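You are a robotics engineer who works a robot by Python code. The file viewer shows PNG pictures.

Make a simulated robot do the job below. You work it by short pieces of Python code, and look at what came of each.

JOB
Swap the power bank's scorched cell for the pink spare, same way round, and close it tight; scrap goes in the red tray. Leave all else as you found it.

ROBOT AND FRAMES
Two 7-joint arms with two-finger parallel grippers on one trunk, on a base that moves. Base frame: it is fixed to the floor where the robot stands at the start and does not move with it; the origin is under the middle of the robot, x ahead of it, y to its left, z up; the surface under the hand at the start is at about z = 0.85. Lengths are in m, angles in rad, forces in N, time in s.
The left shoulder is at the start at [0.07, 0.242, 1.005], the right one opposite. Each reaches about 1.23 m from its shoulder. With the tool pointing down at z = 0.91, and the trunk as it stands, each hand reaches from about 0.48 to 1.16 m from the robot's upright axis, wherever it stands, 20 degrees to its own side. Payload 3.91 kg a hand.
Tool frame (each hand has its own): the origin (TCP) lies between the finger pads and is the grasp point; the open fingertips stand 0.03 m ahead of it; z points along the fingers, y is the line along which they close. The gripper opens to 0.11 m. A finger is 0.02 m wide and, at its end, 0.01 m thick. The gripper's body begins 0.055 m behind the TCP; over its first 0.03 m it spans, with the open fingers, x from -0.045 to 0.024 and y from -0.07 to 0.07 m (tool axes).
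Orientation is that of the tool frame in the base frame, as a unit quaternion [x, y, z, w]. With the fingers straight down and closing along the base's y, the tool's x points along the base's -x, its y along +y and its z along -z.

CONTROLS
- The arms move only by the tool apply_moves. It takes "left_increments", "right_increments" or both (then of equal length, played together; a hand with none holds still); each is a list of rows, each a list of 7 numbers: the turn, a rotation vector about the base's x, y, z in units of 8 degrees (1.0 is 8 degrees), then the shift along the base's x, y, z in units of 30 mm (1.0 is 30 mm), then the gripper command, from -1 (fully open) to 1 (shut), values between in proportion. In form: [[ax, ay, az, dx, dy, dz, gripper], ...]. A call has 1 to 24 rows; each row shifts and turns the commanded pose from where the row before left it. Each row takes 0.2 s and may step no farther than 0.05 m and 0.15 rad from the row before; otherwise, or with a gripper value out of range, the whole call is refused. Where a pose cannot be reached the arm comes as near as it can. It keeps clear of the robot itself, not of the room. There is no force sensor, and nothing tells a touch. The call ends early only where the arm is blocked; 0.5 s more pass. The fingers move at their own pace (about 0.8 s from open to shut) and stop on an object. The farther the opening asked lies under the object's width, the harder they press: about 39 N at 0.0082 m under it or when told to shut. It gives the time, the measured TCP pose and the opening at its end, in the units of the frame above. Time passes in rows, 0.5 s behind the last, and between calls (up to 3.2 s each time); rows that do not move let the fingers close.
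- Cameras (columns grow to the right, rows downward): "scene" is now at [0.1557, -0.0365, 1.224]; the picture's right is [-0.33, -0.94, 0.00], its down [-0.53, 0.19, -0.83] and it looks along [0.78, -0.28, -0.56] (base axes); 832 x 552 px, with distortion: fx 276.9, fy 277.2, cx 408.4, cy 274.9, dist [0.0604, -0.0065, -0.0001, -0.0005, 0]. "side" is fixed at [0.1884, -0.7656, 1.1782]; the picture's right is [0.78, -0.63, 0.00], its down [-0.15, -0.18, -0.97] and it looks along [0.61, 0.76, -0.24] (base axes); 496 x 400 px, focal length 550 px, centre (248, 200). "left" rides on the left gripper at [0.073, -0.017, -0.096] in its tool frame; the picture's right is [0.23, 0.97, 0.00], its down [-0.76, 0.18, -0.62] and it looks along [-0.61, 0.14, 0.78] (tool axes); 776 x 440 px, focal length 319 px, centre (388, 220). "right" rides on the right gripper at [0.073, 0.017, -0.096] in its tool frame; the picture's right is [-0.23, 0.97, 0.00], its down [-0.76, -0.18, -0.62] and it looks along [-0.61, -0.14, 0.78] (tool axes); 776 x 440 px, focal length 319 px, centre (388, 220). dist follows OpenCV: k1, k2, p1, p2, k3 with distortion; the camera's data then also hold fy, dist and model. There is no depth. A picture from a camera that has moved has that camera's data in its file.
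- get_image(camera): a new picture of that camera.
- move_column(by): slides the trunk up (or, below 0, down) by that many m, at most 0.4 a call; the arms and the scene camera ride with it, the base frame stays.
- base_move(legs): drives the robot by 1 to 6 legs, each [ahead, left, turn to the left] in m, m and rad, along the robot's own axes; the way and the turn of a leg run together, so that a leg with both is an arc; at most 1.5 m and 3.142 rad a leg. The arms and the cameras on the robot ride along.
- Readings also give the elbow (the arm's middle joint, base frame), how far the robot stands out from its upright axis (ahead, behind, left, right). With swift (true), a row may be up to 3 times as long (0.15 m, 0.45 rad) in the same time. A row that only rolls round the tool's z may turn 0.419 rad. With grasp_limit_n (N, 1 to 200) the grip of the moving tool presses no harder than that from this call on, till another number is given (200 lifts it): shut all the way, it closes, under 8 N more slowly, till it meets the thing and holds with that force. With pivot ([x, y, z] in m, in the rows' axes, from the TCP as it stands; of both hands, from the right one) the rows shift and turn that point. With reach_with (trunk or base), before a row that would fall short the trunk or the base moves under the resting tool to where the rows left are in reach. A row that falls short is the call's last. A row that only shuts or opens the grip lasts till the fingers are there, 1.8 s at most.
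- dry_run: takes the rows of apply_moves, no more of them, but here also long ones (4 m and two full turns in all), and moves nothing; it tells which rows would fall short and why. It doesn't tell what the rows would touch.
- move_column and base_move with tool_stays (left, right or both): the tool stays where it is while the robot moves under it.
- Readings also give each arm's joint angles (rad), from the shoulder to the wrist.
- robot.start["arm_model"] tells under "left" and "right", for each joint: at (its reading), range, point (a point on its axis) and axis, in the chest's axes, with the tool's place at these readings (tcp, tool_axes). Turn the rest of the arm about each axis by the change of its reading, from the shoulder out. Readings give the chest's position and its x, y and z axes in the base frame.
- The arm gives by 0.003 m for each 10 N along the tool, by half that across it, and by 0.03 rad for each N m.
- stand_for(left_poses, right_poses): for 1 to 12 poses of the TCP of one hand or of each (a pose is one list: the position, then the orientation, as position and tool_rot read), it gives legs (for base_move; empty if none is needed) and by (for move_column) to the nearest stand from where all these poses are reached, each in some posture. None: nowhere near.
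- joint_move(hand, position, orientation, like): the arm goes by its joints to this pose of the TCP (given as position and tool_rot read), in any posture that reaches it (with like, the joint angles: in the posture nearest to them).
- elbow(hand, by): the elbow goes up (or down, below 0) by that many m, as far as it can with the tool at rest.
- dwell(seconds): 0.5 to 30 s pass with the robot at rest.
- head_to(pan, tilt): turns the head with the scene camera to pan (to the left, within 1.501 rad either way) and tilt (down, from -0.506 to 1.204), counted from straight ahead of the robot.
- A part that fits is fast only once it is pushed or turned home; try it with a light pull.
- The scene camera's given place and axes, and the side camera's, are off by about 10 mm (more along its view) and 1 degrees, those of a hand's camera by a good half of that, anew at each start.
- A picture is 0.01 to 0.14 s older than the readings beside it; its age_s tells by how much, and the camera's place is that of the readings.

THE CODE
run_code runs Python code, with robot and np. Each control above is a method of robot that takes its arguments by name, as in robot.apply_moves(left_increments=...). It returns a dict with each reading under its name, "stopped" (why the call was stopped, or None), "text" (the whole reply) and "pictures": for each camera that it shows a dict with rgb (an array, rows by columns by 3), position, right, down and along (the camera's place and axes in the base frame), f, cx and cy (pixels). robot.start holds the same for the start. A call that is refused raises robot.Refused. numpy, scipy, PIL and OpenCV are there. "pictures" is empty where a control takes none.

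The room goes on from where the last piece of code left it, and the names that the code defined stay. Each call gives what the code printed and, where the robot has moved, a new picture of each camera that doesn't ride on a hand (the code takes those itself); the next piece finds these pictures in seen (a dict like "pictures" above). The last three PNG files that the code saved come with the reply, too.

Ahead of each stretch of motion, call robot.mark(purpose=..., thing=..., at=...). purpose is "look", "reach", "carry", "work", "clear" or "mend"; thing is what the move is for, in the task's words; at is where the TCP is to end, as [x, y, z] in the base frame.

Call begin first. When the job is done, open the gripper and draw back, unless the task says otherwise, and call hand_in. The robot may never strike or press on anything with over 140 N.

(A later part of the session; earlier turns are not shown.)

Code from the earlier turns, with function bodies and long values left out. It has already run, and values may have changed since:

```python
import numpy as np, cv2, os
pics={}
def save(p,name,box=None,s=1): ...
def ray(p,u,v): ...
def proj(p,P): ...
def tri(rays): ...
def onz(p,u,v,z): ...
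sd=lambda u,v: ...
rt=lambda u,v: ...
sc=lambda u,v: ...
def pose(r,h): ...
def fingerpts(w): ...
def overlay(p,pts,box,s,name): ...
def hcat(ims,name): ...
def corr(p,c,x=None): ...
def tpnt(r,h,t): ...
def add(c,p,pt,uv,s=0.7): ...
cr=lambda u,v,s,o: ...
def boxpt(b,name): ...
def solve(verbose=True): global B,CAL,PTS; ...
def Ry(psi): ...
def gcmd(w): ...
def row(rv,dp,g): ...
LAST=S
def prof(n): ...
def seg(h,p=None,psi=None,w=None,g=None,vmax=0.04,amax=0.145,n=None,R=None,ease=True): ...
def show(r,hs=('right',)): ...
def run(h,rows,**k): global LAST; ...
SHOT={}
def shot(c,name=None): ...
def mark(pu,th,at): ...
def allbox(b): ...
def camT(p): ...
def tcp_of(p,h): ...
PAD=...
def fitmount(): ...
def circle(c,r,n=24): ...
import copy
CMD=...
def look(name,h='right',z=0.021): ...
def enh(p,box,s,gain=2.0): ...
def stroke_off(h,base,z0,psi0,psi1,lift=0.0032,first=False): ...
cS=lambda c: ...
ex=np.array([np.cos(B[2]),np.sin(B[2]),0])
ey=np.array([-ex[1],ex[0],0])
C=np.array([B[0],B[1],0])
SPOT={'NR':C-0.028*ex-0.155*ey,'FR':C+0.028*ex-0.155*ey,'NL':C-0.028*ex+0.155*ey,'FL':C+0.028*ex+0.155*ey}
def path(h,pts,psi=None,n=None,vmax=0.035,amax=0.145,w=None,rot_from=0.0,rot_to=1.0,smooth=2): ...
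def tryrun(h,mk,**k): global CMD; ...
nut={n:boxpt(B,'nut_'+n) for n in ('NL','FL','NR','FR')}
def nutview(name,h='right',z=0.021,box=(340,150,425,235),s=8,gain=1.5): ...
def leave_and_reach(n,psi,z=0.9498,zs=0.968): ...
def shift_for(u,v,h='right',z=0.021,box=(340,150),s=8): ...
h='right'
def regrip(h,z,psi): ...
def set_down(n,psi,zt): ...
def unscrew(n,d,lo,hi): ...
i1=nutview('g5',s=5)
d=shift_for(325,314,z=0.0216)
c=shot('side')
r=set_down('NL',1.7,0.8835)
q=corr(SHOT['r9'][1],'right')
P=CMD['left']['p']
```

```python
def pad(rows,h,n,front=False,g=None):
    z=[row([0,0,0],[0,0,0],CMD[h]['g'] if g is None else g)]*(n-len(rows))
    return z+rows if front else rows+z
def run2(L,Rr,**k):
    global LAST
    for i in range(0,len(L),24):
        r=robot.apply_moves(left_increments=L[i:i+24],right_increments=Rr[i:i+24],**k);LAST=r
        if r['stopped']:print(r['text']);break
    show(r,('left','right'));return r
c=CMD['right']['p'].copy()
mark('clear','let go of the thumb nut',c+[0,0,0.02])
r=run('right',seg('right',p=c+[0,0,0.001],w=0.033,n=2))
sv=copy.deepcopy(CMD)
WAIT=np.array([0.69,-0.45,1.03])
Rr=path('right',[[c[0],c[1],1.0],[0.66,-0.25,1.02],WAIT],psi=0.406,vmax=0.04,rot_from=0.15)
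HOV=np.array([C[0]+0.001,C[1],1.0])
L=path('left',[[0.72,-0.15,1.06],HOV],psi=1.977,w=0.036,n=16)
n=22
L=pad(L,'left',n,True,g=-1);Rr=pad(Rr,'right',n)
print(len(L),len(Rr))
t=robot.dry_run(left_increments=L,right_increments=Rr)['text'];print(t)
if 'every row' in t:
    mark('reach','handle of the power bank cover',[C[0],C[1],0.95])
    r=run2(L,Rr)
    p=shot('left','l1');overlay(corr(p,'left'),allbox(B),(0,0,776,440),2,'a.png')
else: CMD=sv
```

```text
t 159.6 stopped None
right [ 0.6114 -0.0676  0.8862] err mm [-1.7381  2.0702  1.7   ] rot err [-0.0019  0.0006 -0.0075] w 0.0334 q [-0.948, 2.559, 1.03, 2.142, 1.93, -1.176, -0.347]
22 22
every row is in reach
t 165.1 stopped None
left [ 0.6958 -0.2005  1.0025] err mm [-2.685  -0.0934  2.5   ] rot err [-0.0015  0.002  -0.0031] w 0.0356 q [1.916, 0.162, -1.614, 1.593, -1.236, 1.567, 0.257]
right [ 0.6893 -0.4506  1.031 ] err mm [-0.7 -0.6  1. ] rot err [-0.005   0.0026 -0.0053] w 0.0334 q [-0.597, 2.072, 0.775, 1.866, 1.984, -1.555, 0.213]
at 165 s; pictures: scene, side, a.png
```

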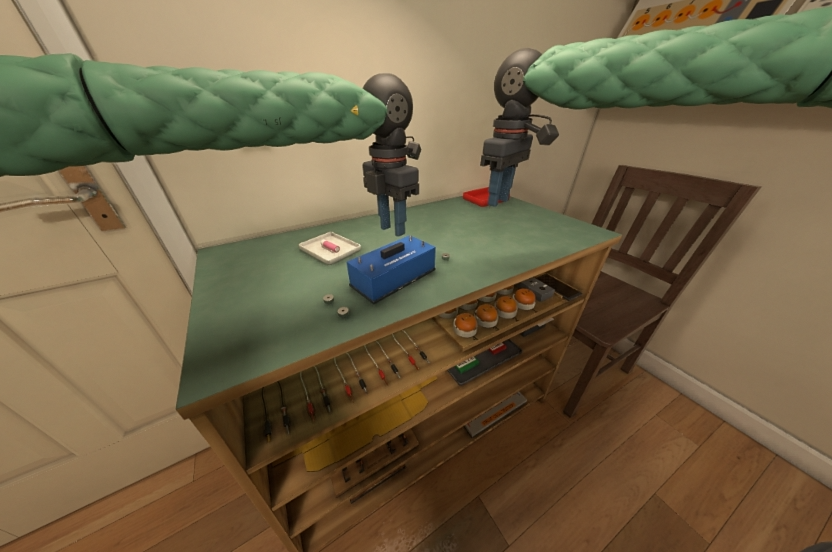

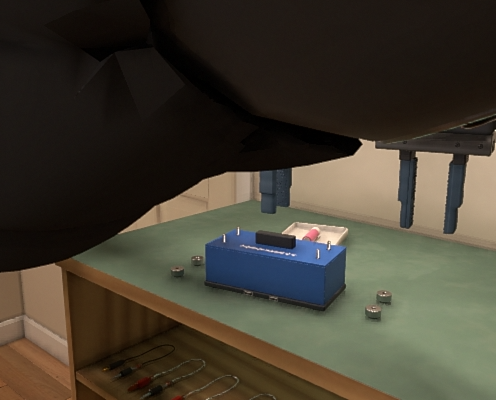

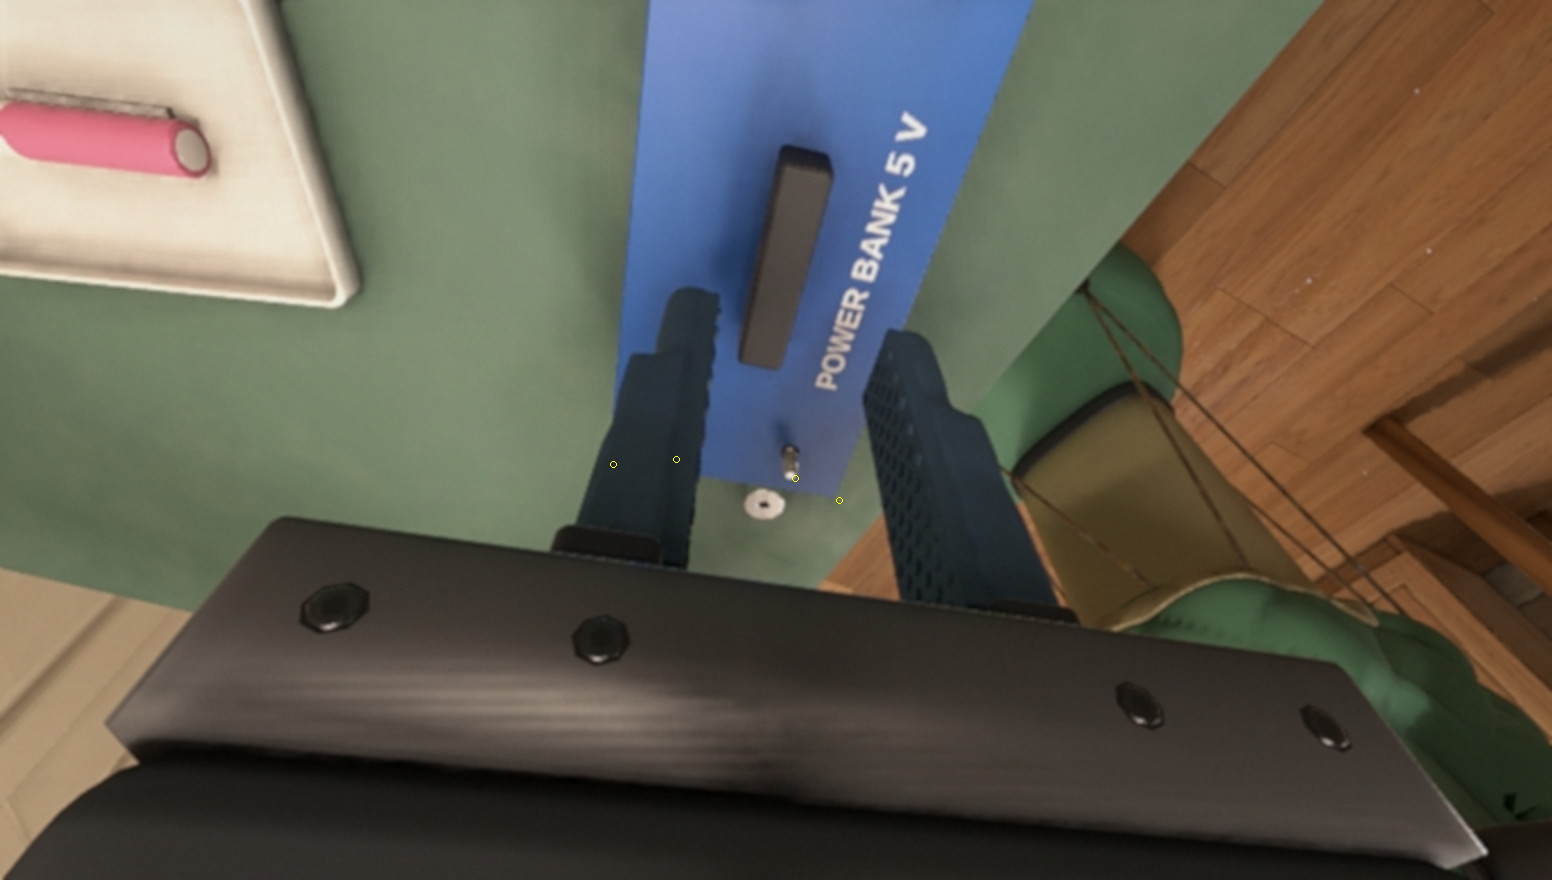

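```python
hcat([enh(p,(355,60,435,200),6,1.3),enh(p,(325,135,475,215),6,1.5)],'a.png')
```

```text
at 165 s; pictures: a.png
```

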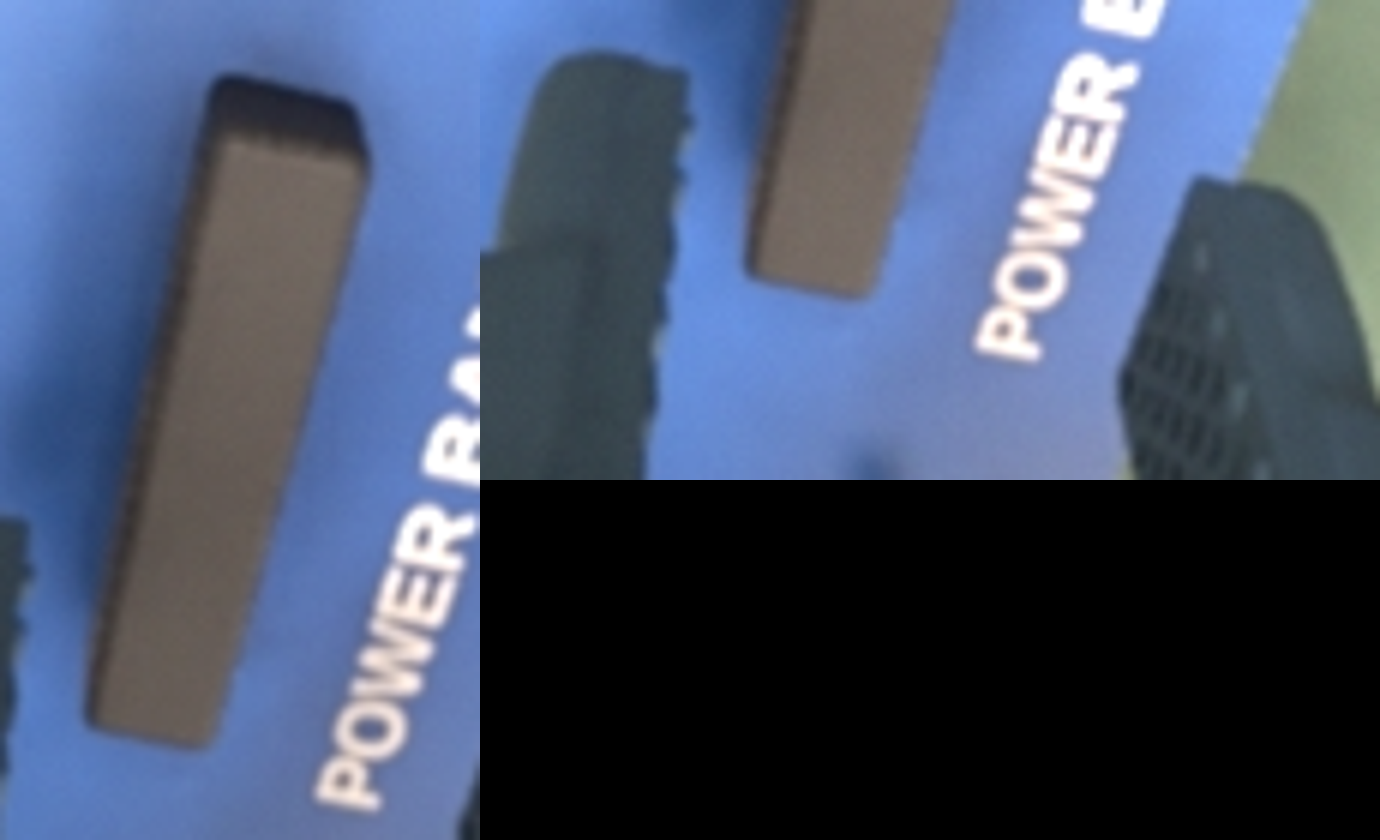

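```python
PAD['left']+=[((1,-1,.0356),cr(690-480,72,6,(325,135))),((1,1,.0356),cr(1196-480,174,6,(325,135))),((-1,1,.0356),cr(1116-480,385,6,(325,135)))]
TC=fitmount()
zt=1.002-0.937
pts=[onz(TC['left'],*cr(u,v,6,(355,60)),zt) for u,v in[(212,130),(372,155),(216,752),(90,730)]]
print(np.array(pts),np.mean(pts,0))
# cover long edges: find blue boundary per row
im=p['rgb'].astype(float);blue=im[:,:,2]-im[:,:,1]
def edge(v,u0,u1):
    pr=blue[v,u0:u1];th=(pr[:3].mean()+pr[-3:].mean())/2;s=np.sign(pr-th);i=np.where(s[1:]!=s[:-1])[0][0]
    return u0+i+0.5+(th-pr[i])/(pr[i+1]-pr[i]),v+0.5
zc=1.002-0.9169
for a,b in(((324,0),(309,180)),((516,0),(453,160))):
    E=[]
    for v in range(3,160,4):
        u=int(a[0]+(b[0]-a[0])*v/b[1]);E.append(onz(TC['left'],*edge(v,u-7,u+7),zc))
    E=np.array(E);print(np.polyfit(E[:,0],E[:,1],1),E[0,0],E[-1,0])
```

```text
[ 0.0025 -0.0027  0.0066 -0.0032  0.0065 -0.0035 -0.0048  0.0007  0.0006
 -0.      0.0006  0.0123  0.0097  0.0011 -0.0001]
[ 0.1666 -0.3495  0.1842  0.3096  0.237  -0.1093 -0.196  -0.1185 -0.0644
 -0.2634 -0.1935  0.3623 -0.1327  0.212 ]
sig [0.0007 0.001  0.0006 0.0067 0.0045 0.0018 0.0008 0.001  0.0006 0.0068
 0.0048 0.002  0.0001 0.0001 0.0005]
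[[ 0.0294 -0.0096  0.065 ]
 [ 0.0303  0.0034  0.065 ]
 [-0.0275  0.0038  0.065 ]
 [-0.0277 -0.0088  0.065 ]] [ 0.0011 -0.0028  0.065 ]
[ 0.0053 -0.0468] 0.051438468651407825 -0.032053835209682524
[0.0089 0.0413] 0.07123471439755999 -0.01266024932156555
at 165 s; pictures: none, as the robot has not moved
```

```python
h='left'
d=CMD[h]['R'].apply([0.0011,-0.0028,0]);d[2]=0
T=CMD[h]['p']+d;T[2]=0.9487
mark('reach','handle of the power bank cover',T)
r=run(h,seg(h,T,psi=1.970,n=5))
p0=shot('left','l2');s0=shot('side','cover_on')
r=run(h,seg(h,g=1.0,n=1))
p1=shot('left','l3');q1=shot('right','cov_r0');s1=shot('side')
GRIP=dict(p=T.copy(),psi=1.970,read=r['left_position'],q=r['left_joint angles'])
mark('carry','cover, up off its studs',T+[0,0,0.095])
r=run(h,seg(h,T+[0,0,0.02],n=4))
p2=shot('left','l4');s2=shot('side')
hcat([enh(k,(250,0,550,280),1.7,1) for k in(p0,p1,p2)],'a.png')
hcat([enh(k,(195,205,355,320),4.5,1.2) for k in(s1,s2)],'b.png')
```

```text
t 166.5 stopped None
left [ 0.6998 -0.1998  0.9504] err mm [-1.6918  0.5107  1.7   ] rot err [-0.0014  0.002   0.0039] w 0.0356 q [1.874, 0.164, -1.66, 1.618, -1.278, 1.513, 0.265]
t 167.3 stopped None
left [ 0.6993 -0.2001  0.9499] err mm [-2.1918  0.2107  1.2   ] rot err [-0.002   0.0048 -0.005 ] w 0.0131 q [1.873, 0.164, -1.66, 1.616, -1.278, 1.515, 0.255]
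t 168.4 stopped None
left [ 0.6997 -0.1994  0.9715] err mm [-1.7918  0.9107  2.8   ] rot err [-0.0048  0.0042 -0.005 ] w 0.0131 q [1.89, 0.166, -1.642, 1.607, -1.26, 1.534, 0.25]
at 168 s; pictures: scene, side, a.png, b.png
```

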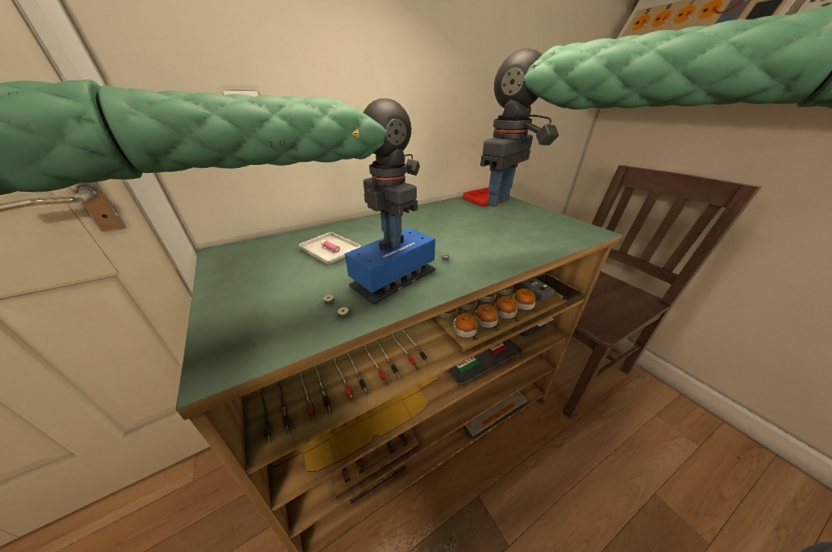

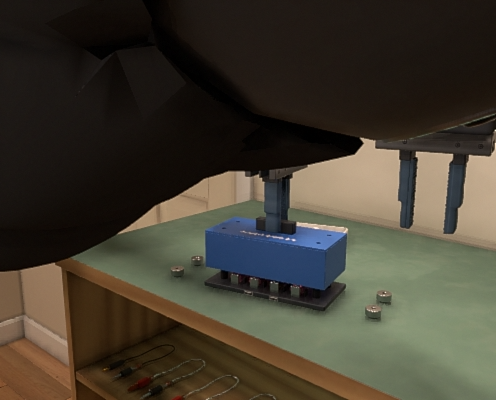

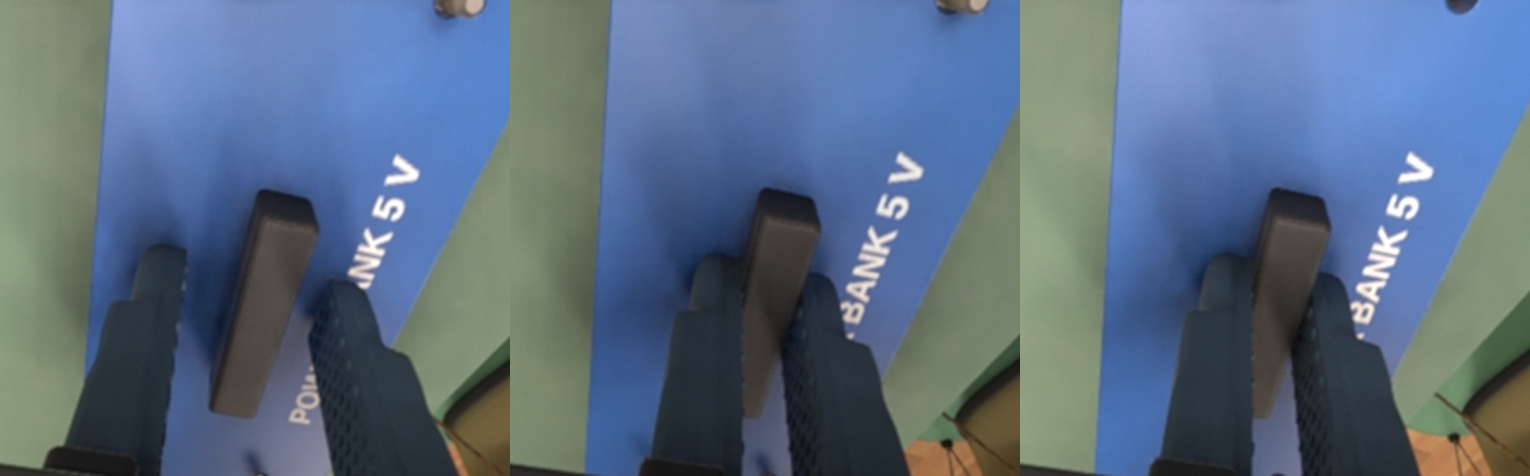

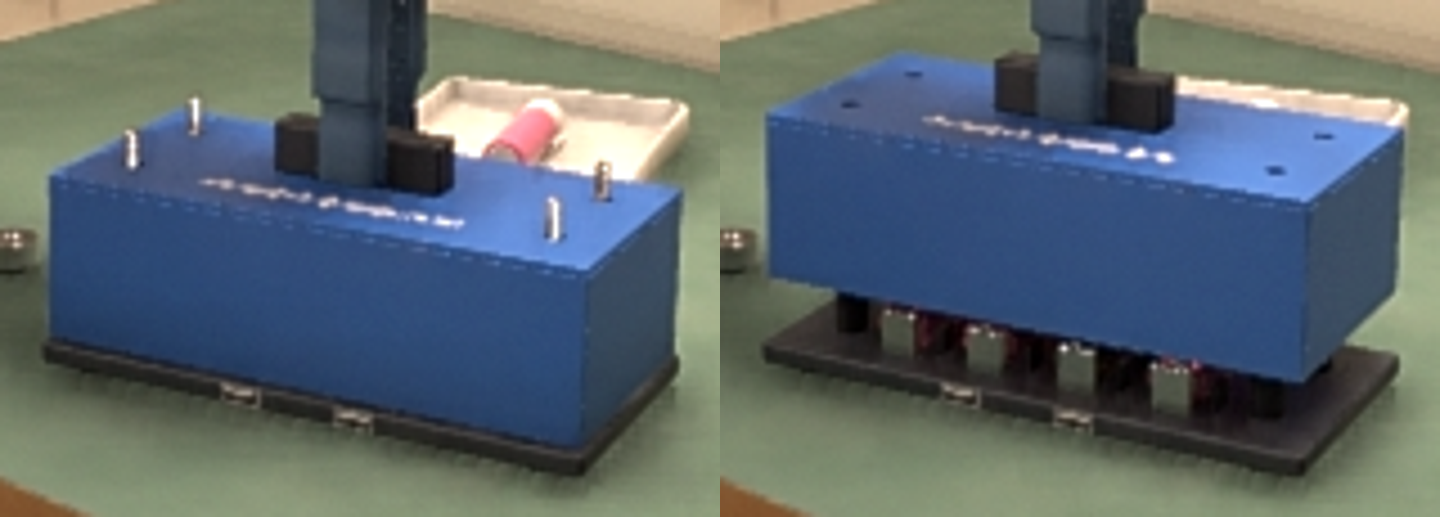

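```python
G=GRIP['p'];HOLD=np.array([0.70,0.12,G[2]+0.10])
mark('carry','cover, held aside',HOLD)
r=run(h,seg(h,G+[0,0,0.07],n=3,ease=False)+path(h,[G+[0,0,0.10],G+[0,0.04,0.10],HOLD],vmax=0.035))
ps=shot('side','open_s');pc=shot('scene','open_c');pr=shot('right','open_r')
enh(ps,(195,215,355,320),8,1.4).save('a.png');enh(pc,(335,225,450,315),10,1.4).save('b.png');enh(pr,(0,0,776,440),1.5,1.2).save('c.png')
```

```text
t 171.8 stopped None
left [0.6989 0.1214 1.0501] err mm [-1.1  1.4  1.4] rot err [-0.0015  0.002  -0.0022] w 0.0131 q [1.967, 0.712, -1.6, 1.878, -1.218, 1.691, 0.007]
at 172 s; pictures: scene, side, a.png, b.png, c.png
```

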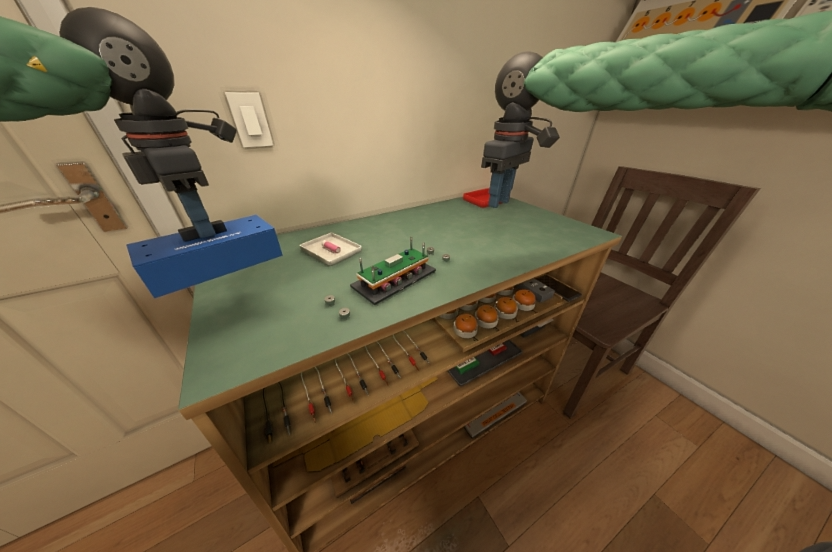

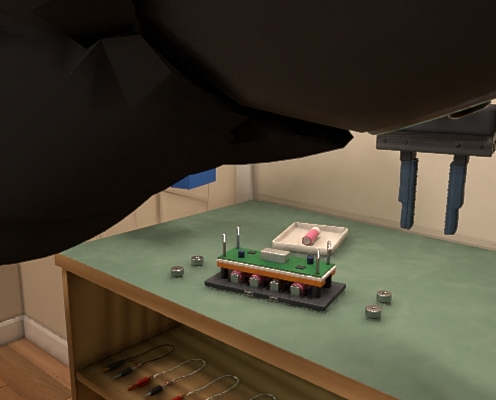

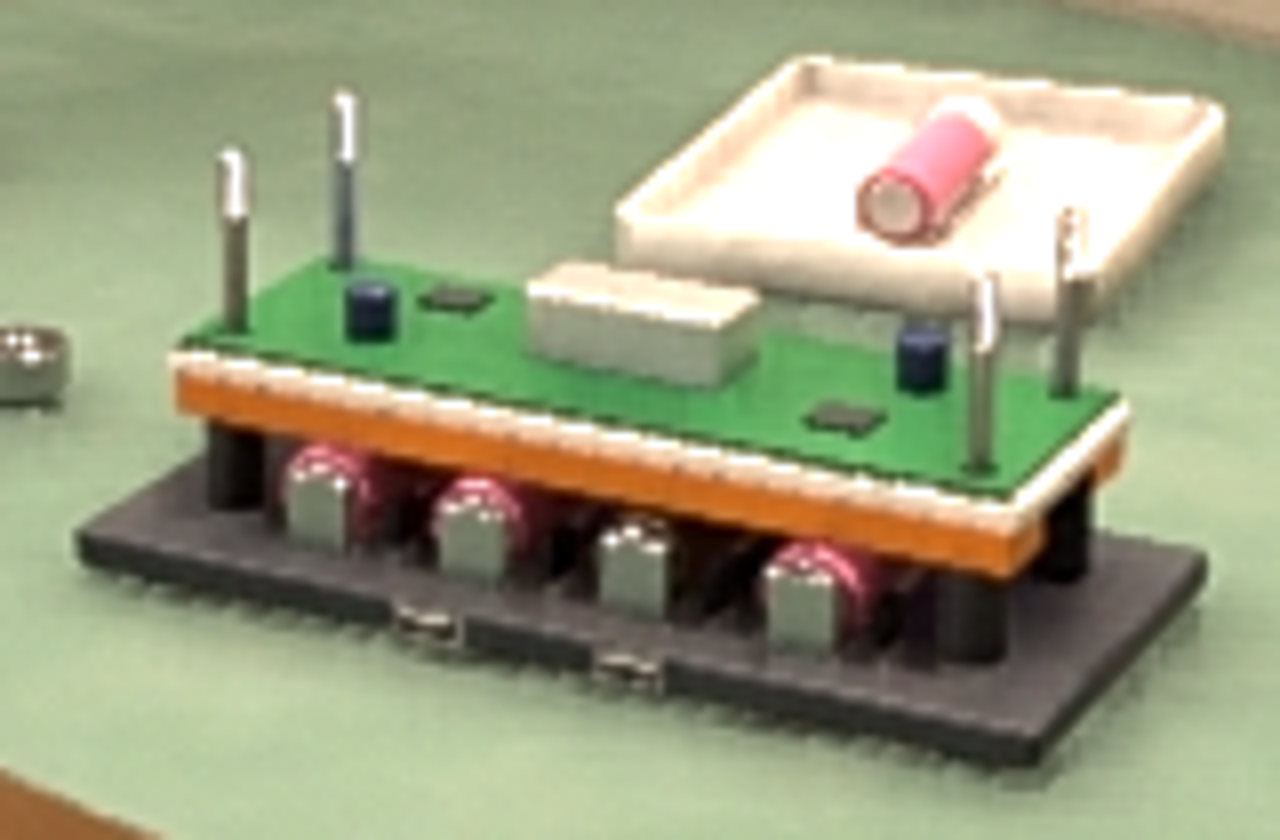

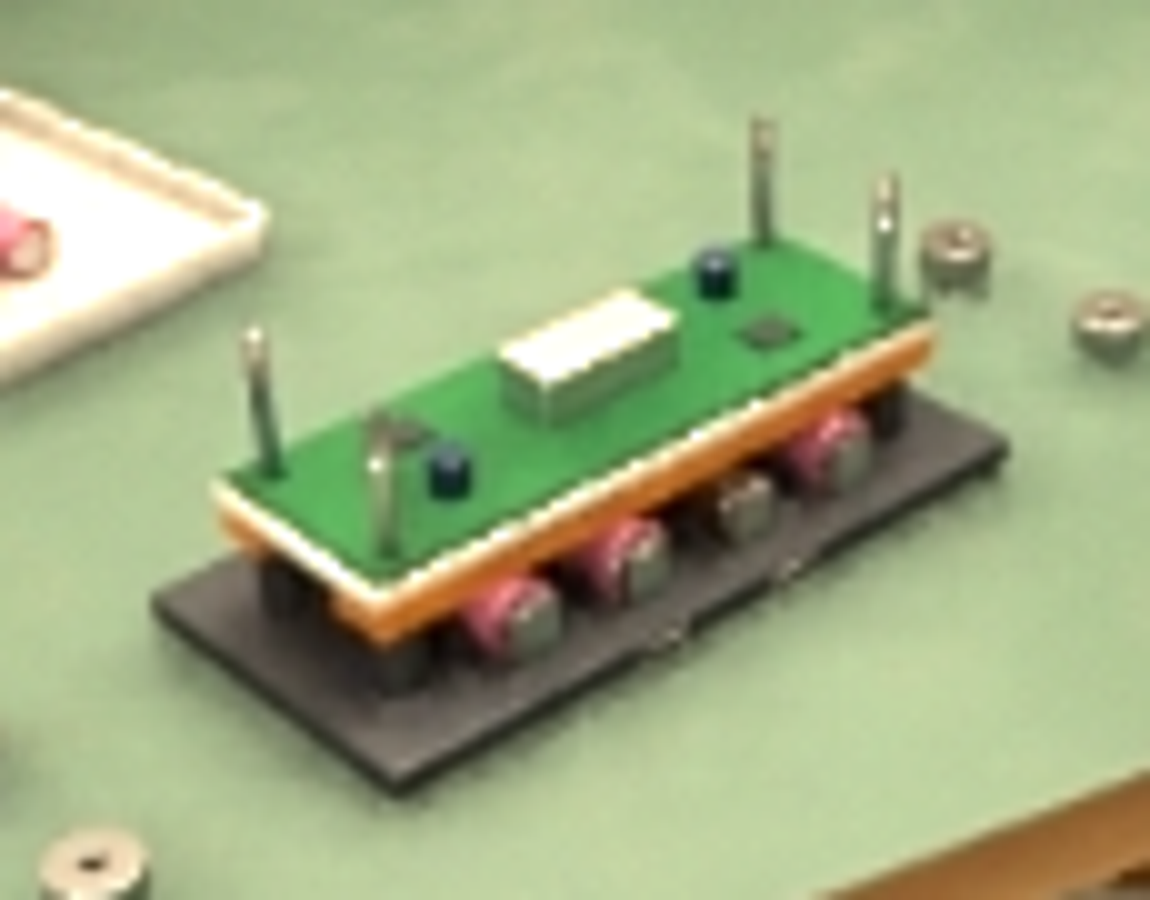

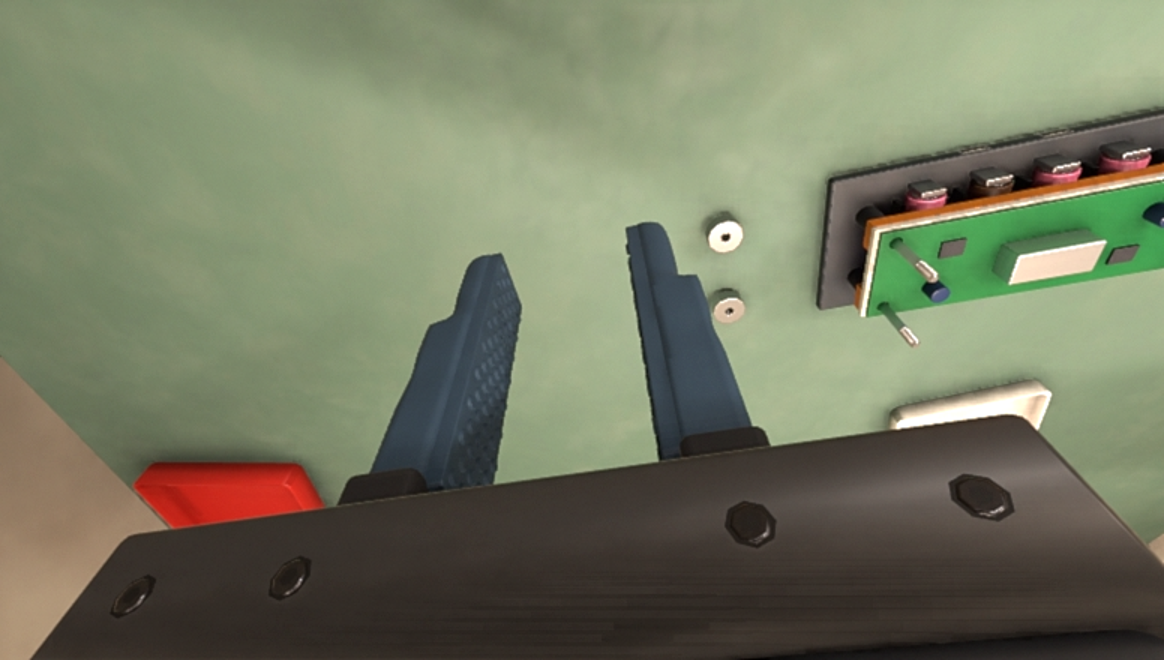

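```python
def avg(c,n=6):
    ps=[robot.get_image(camera=c)['pictures'][c] for _ in range(n)]
    q=dict(ps[0]);q['rgb']=np.mean([x['rgb'].astype(float) for x in ps],0).astype(np.uint8);return q
enh(pr,(535,70,776,245),6,1.3).save('a.png')
enh(ps,(295,255,350,312),20,1.2).save('b.png')
enh(pc,(348,265,400,308),22,1.2).save('c.png')
```

```text
at 172 s; pictures: a.png, b.png, c.png
```

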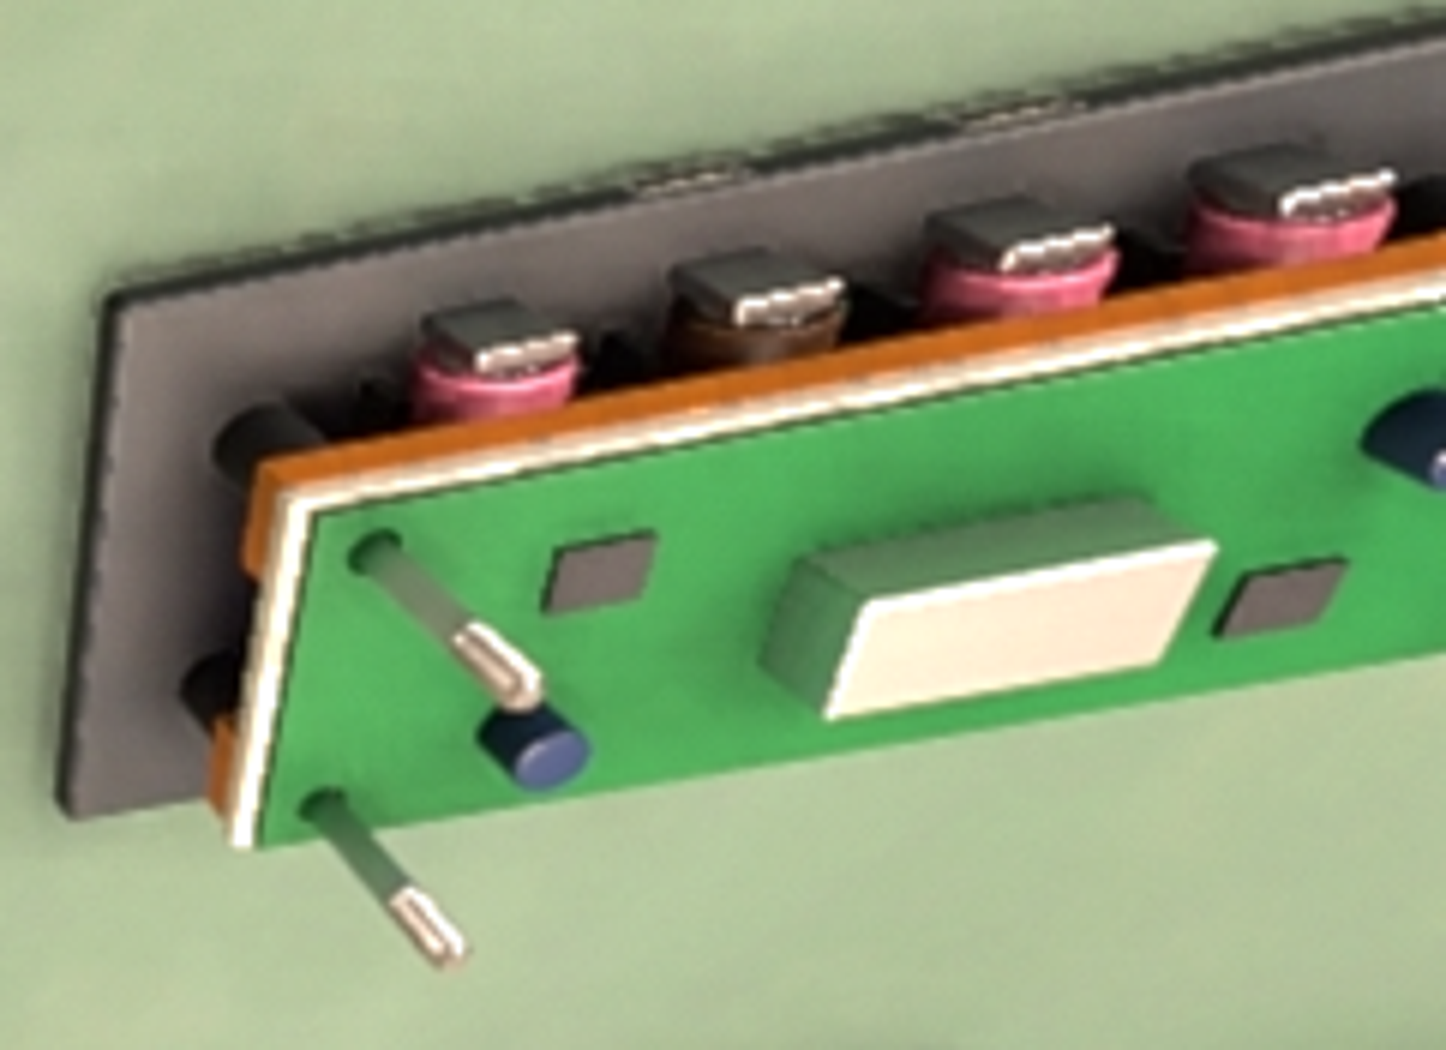

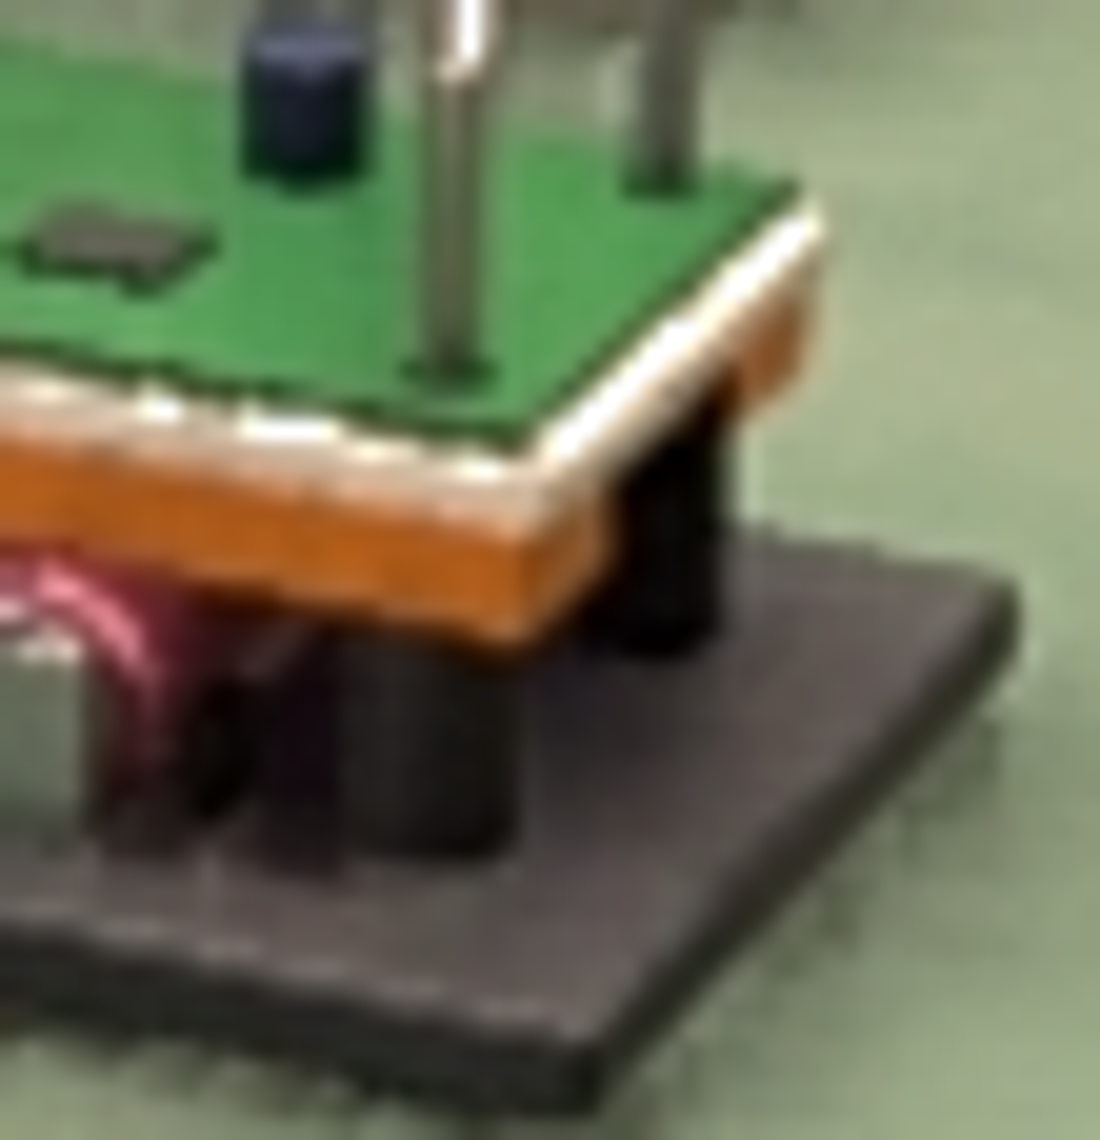

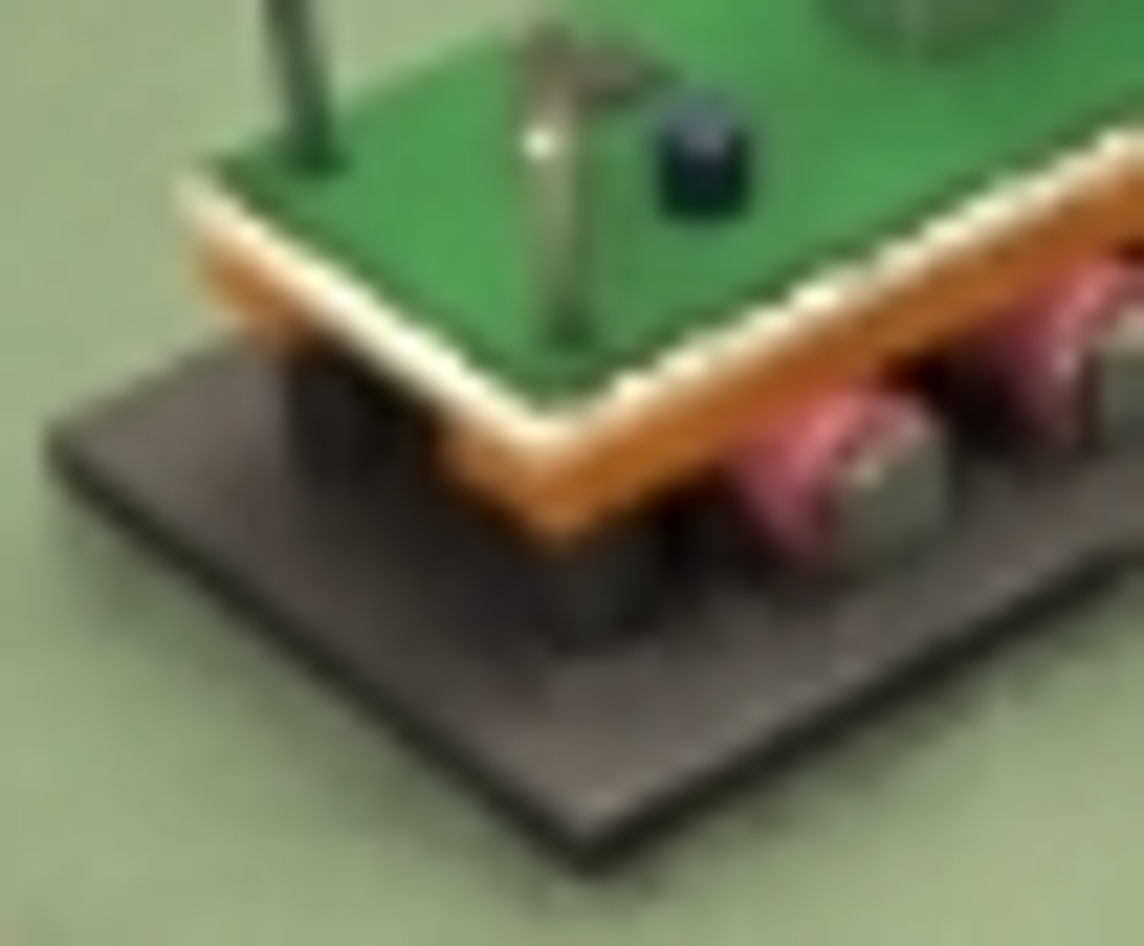

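```python
h='left'
COV=np.array([0.75,0.085,0.9400])
mark('carry','cover, onto the table',COV)
r=run(h,path(h,[[0.75,0.085,1.0],COV+[0,0,0.008]],vmax=0.03,smooth=3)+seg(h,COV,n=3))
p3=shot('left','l5')
hcat([enh(k,(250,0,550,280),2,1) for k in(p1,p3)],'a.png')
# heights of the stack
sS=corr(ps,'side');sR=corr(pr,'right');sC=corr(pc,'scene')
s20=lambda u,v:cr(u,v,20,(295,255));r6=lambda u,v:cr(u,v,6,(535,70))
def bf(P): return np.array([(P-C)@ex,(P-C)@ey,P[2]])
for nme,a,b in[('board NR',s20(505,432),r6(318,516)),('sheet top NR',s20(525,482),r6(284,498)),('bar bot NR',s20(515,652),r6(260,462)),('base top NR',s20(595,1040),r6(118,302)),('hole NR',s20(448,372),r6(376,551)),('hole FR',s20(660,185),r6(324,805)),('sheet top FR',s20(828,208),r6(238,850)),('tip NR',cr(986,273,8,(195,215)),r6(522,690)),('tip FR',cr(1072,208,8,(195,215)),r6(452,952)),('block NR',cr(718,325,8,(195,215)),r6(864,602)),('block NL',cr(526,295,8,(195,215)),r6(1216,540))]:
    P,e=tri([ray(sS,*a),ray(sR,*b)]);print(nme,bf(P),e)
```

```text
t 173.9 stopped None
left [0.7487 0.0858 0.9419] err mm [-1.3  0.8  1.9] rot err [-0.0003  0.0037 -0.0022] w 0.0131 q [1.847, 0.634, -1.67, 1.813, -1.342, 1.576, -0.007]
board NR [-0.0254 -0.079   0.8923] [0.0, 0.0]
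sheet top NR [-0.0274 -0.0818  0.8897] [0.0005, 0.0005]
bar bot NR [-0.0258 -0.08    0.8769] [0.0005, 0.0005]
base top NR [-0.0449 -0.0933  0.8589] [0.0006, 0.0006]
hole NR [-0.0191 -0.072   0.8934] [0.0006, 0.0006]
hole FR [ 0.0236 -0.072   0.893 ] [0.0006, 0.0006]
sheet top FR [ 0.032  -0.0818  0.8903] [0.0007, 0.0007]
tip NR [-0.0201 -0.0728  0.9291] [0.0001, 0.0001]
tip FR [ 0.0211 -0.0732  0.929 ] [0.0004, 0.0004]
block NR [-0.006  -0.0172  0.9061] [0.0002, 0.0002]
block NL [-0.006   0.0217  0.906 ] [0.001, 0.001]
at 174 s; pictures: scene, side, a.png
```

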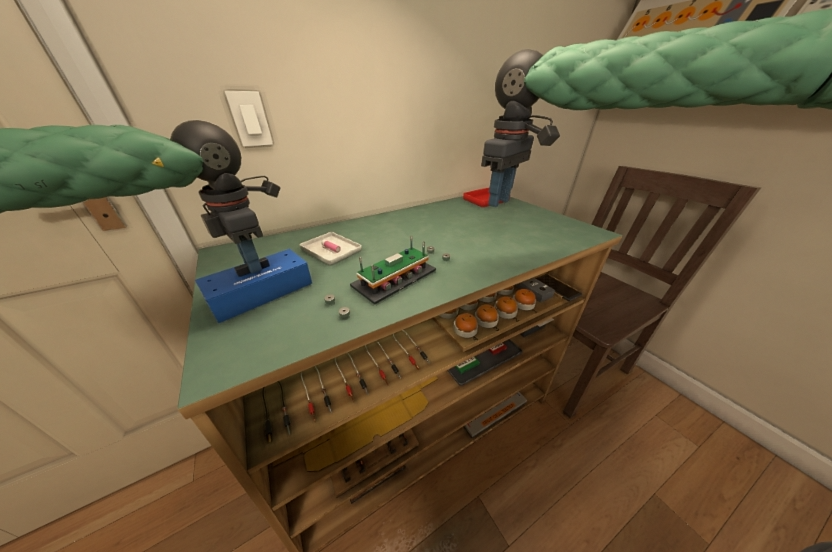

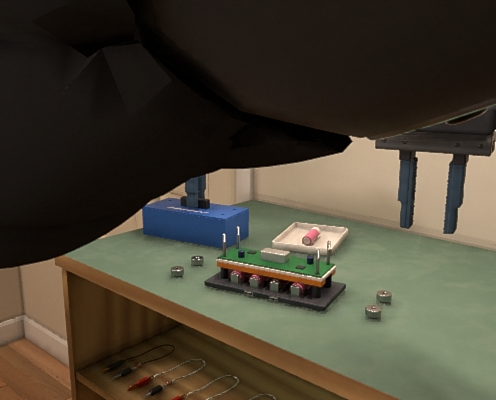

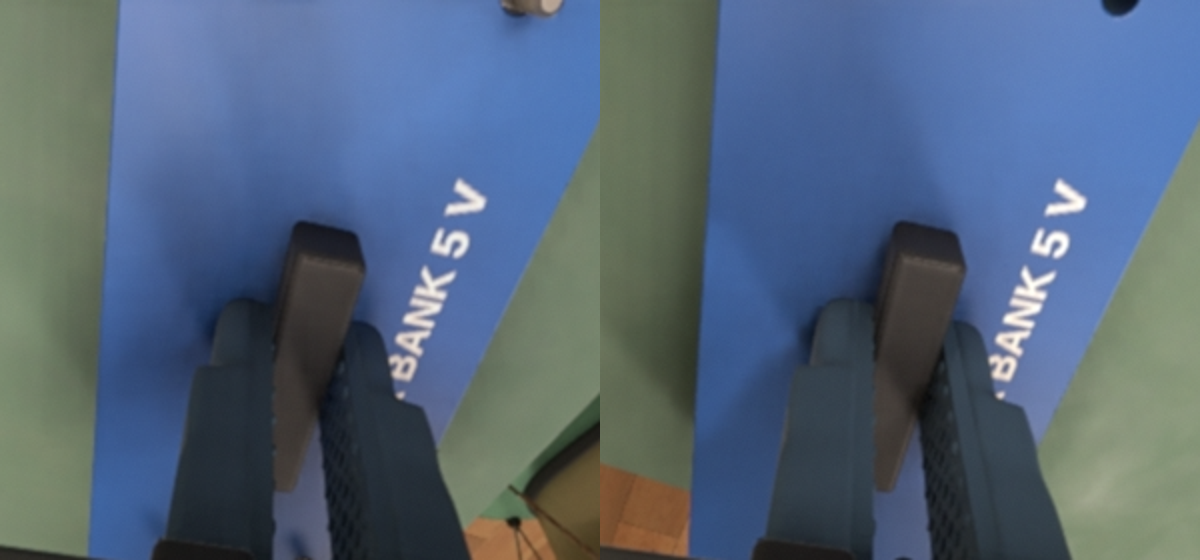

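```python
mark('clear','let go of the cover',COV+[0,0,0.04])
r=run(h,seg(h,w=0.034,n=1))
p4=shot('left','l6')
T=np.array([G[0],G[1],0.945])
mark('reach','white sheet with the green board on it',[G[0],G[1],0.9135])
r=run(h,seg(h,COV+[0,0,0.025],n=1)+path(h,[[COV[0],COV[1],1.0],[G[0],G[1],1.0],T],w=0.076,vmax=0.04))
p=shot('left','l7');enh(p,(200,0,600,300),3.5,1.2).save('a.png')
s=shot('side');enh(s,(195,215,355,320),5,1.3).save('b.png')
```

```text
t 174.6 stopped None
left [0.7482 0.086  0.9419] err mm [-1.8  1.   1.9] rot err [0.0008 0.0054 0.0022] w 0.0343 q [1.847, 0.634, -1.67, 1.813, -1.342, 1.576, 0.002]
t 177.3 stopped None
left [ 0.7003 -0.1992  0.9468] err mm [-1.1918  1.1107  1.8   ] rot err [ 0.003   0.0015 -0.005 ] w 0.0761 q [1.857, 0.168, -1.648, 1.621, -1.297, 1.525, 0.262]
at 177 s; pictures: scene, side, a.png, b.png
```

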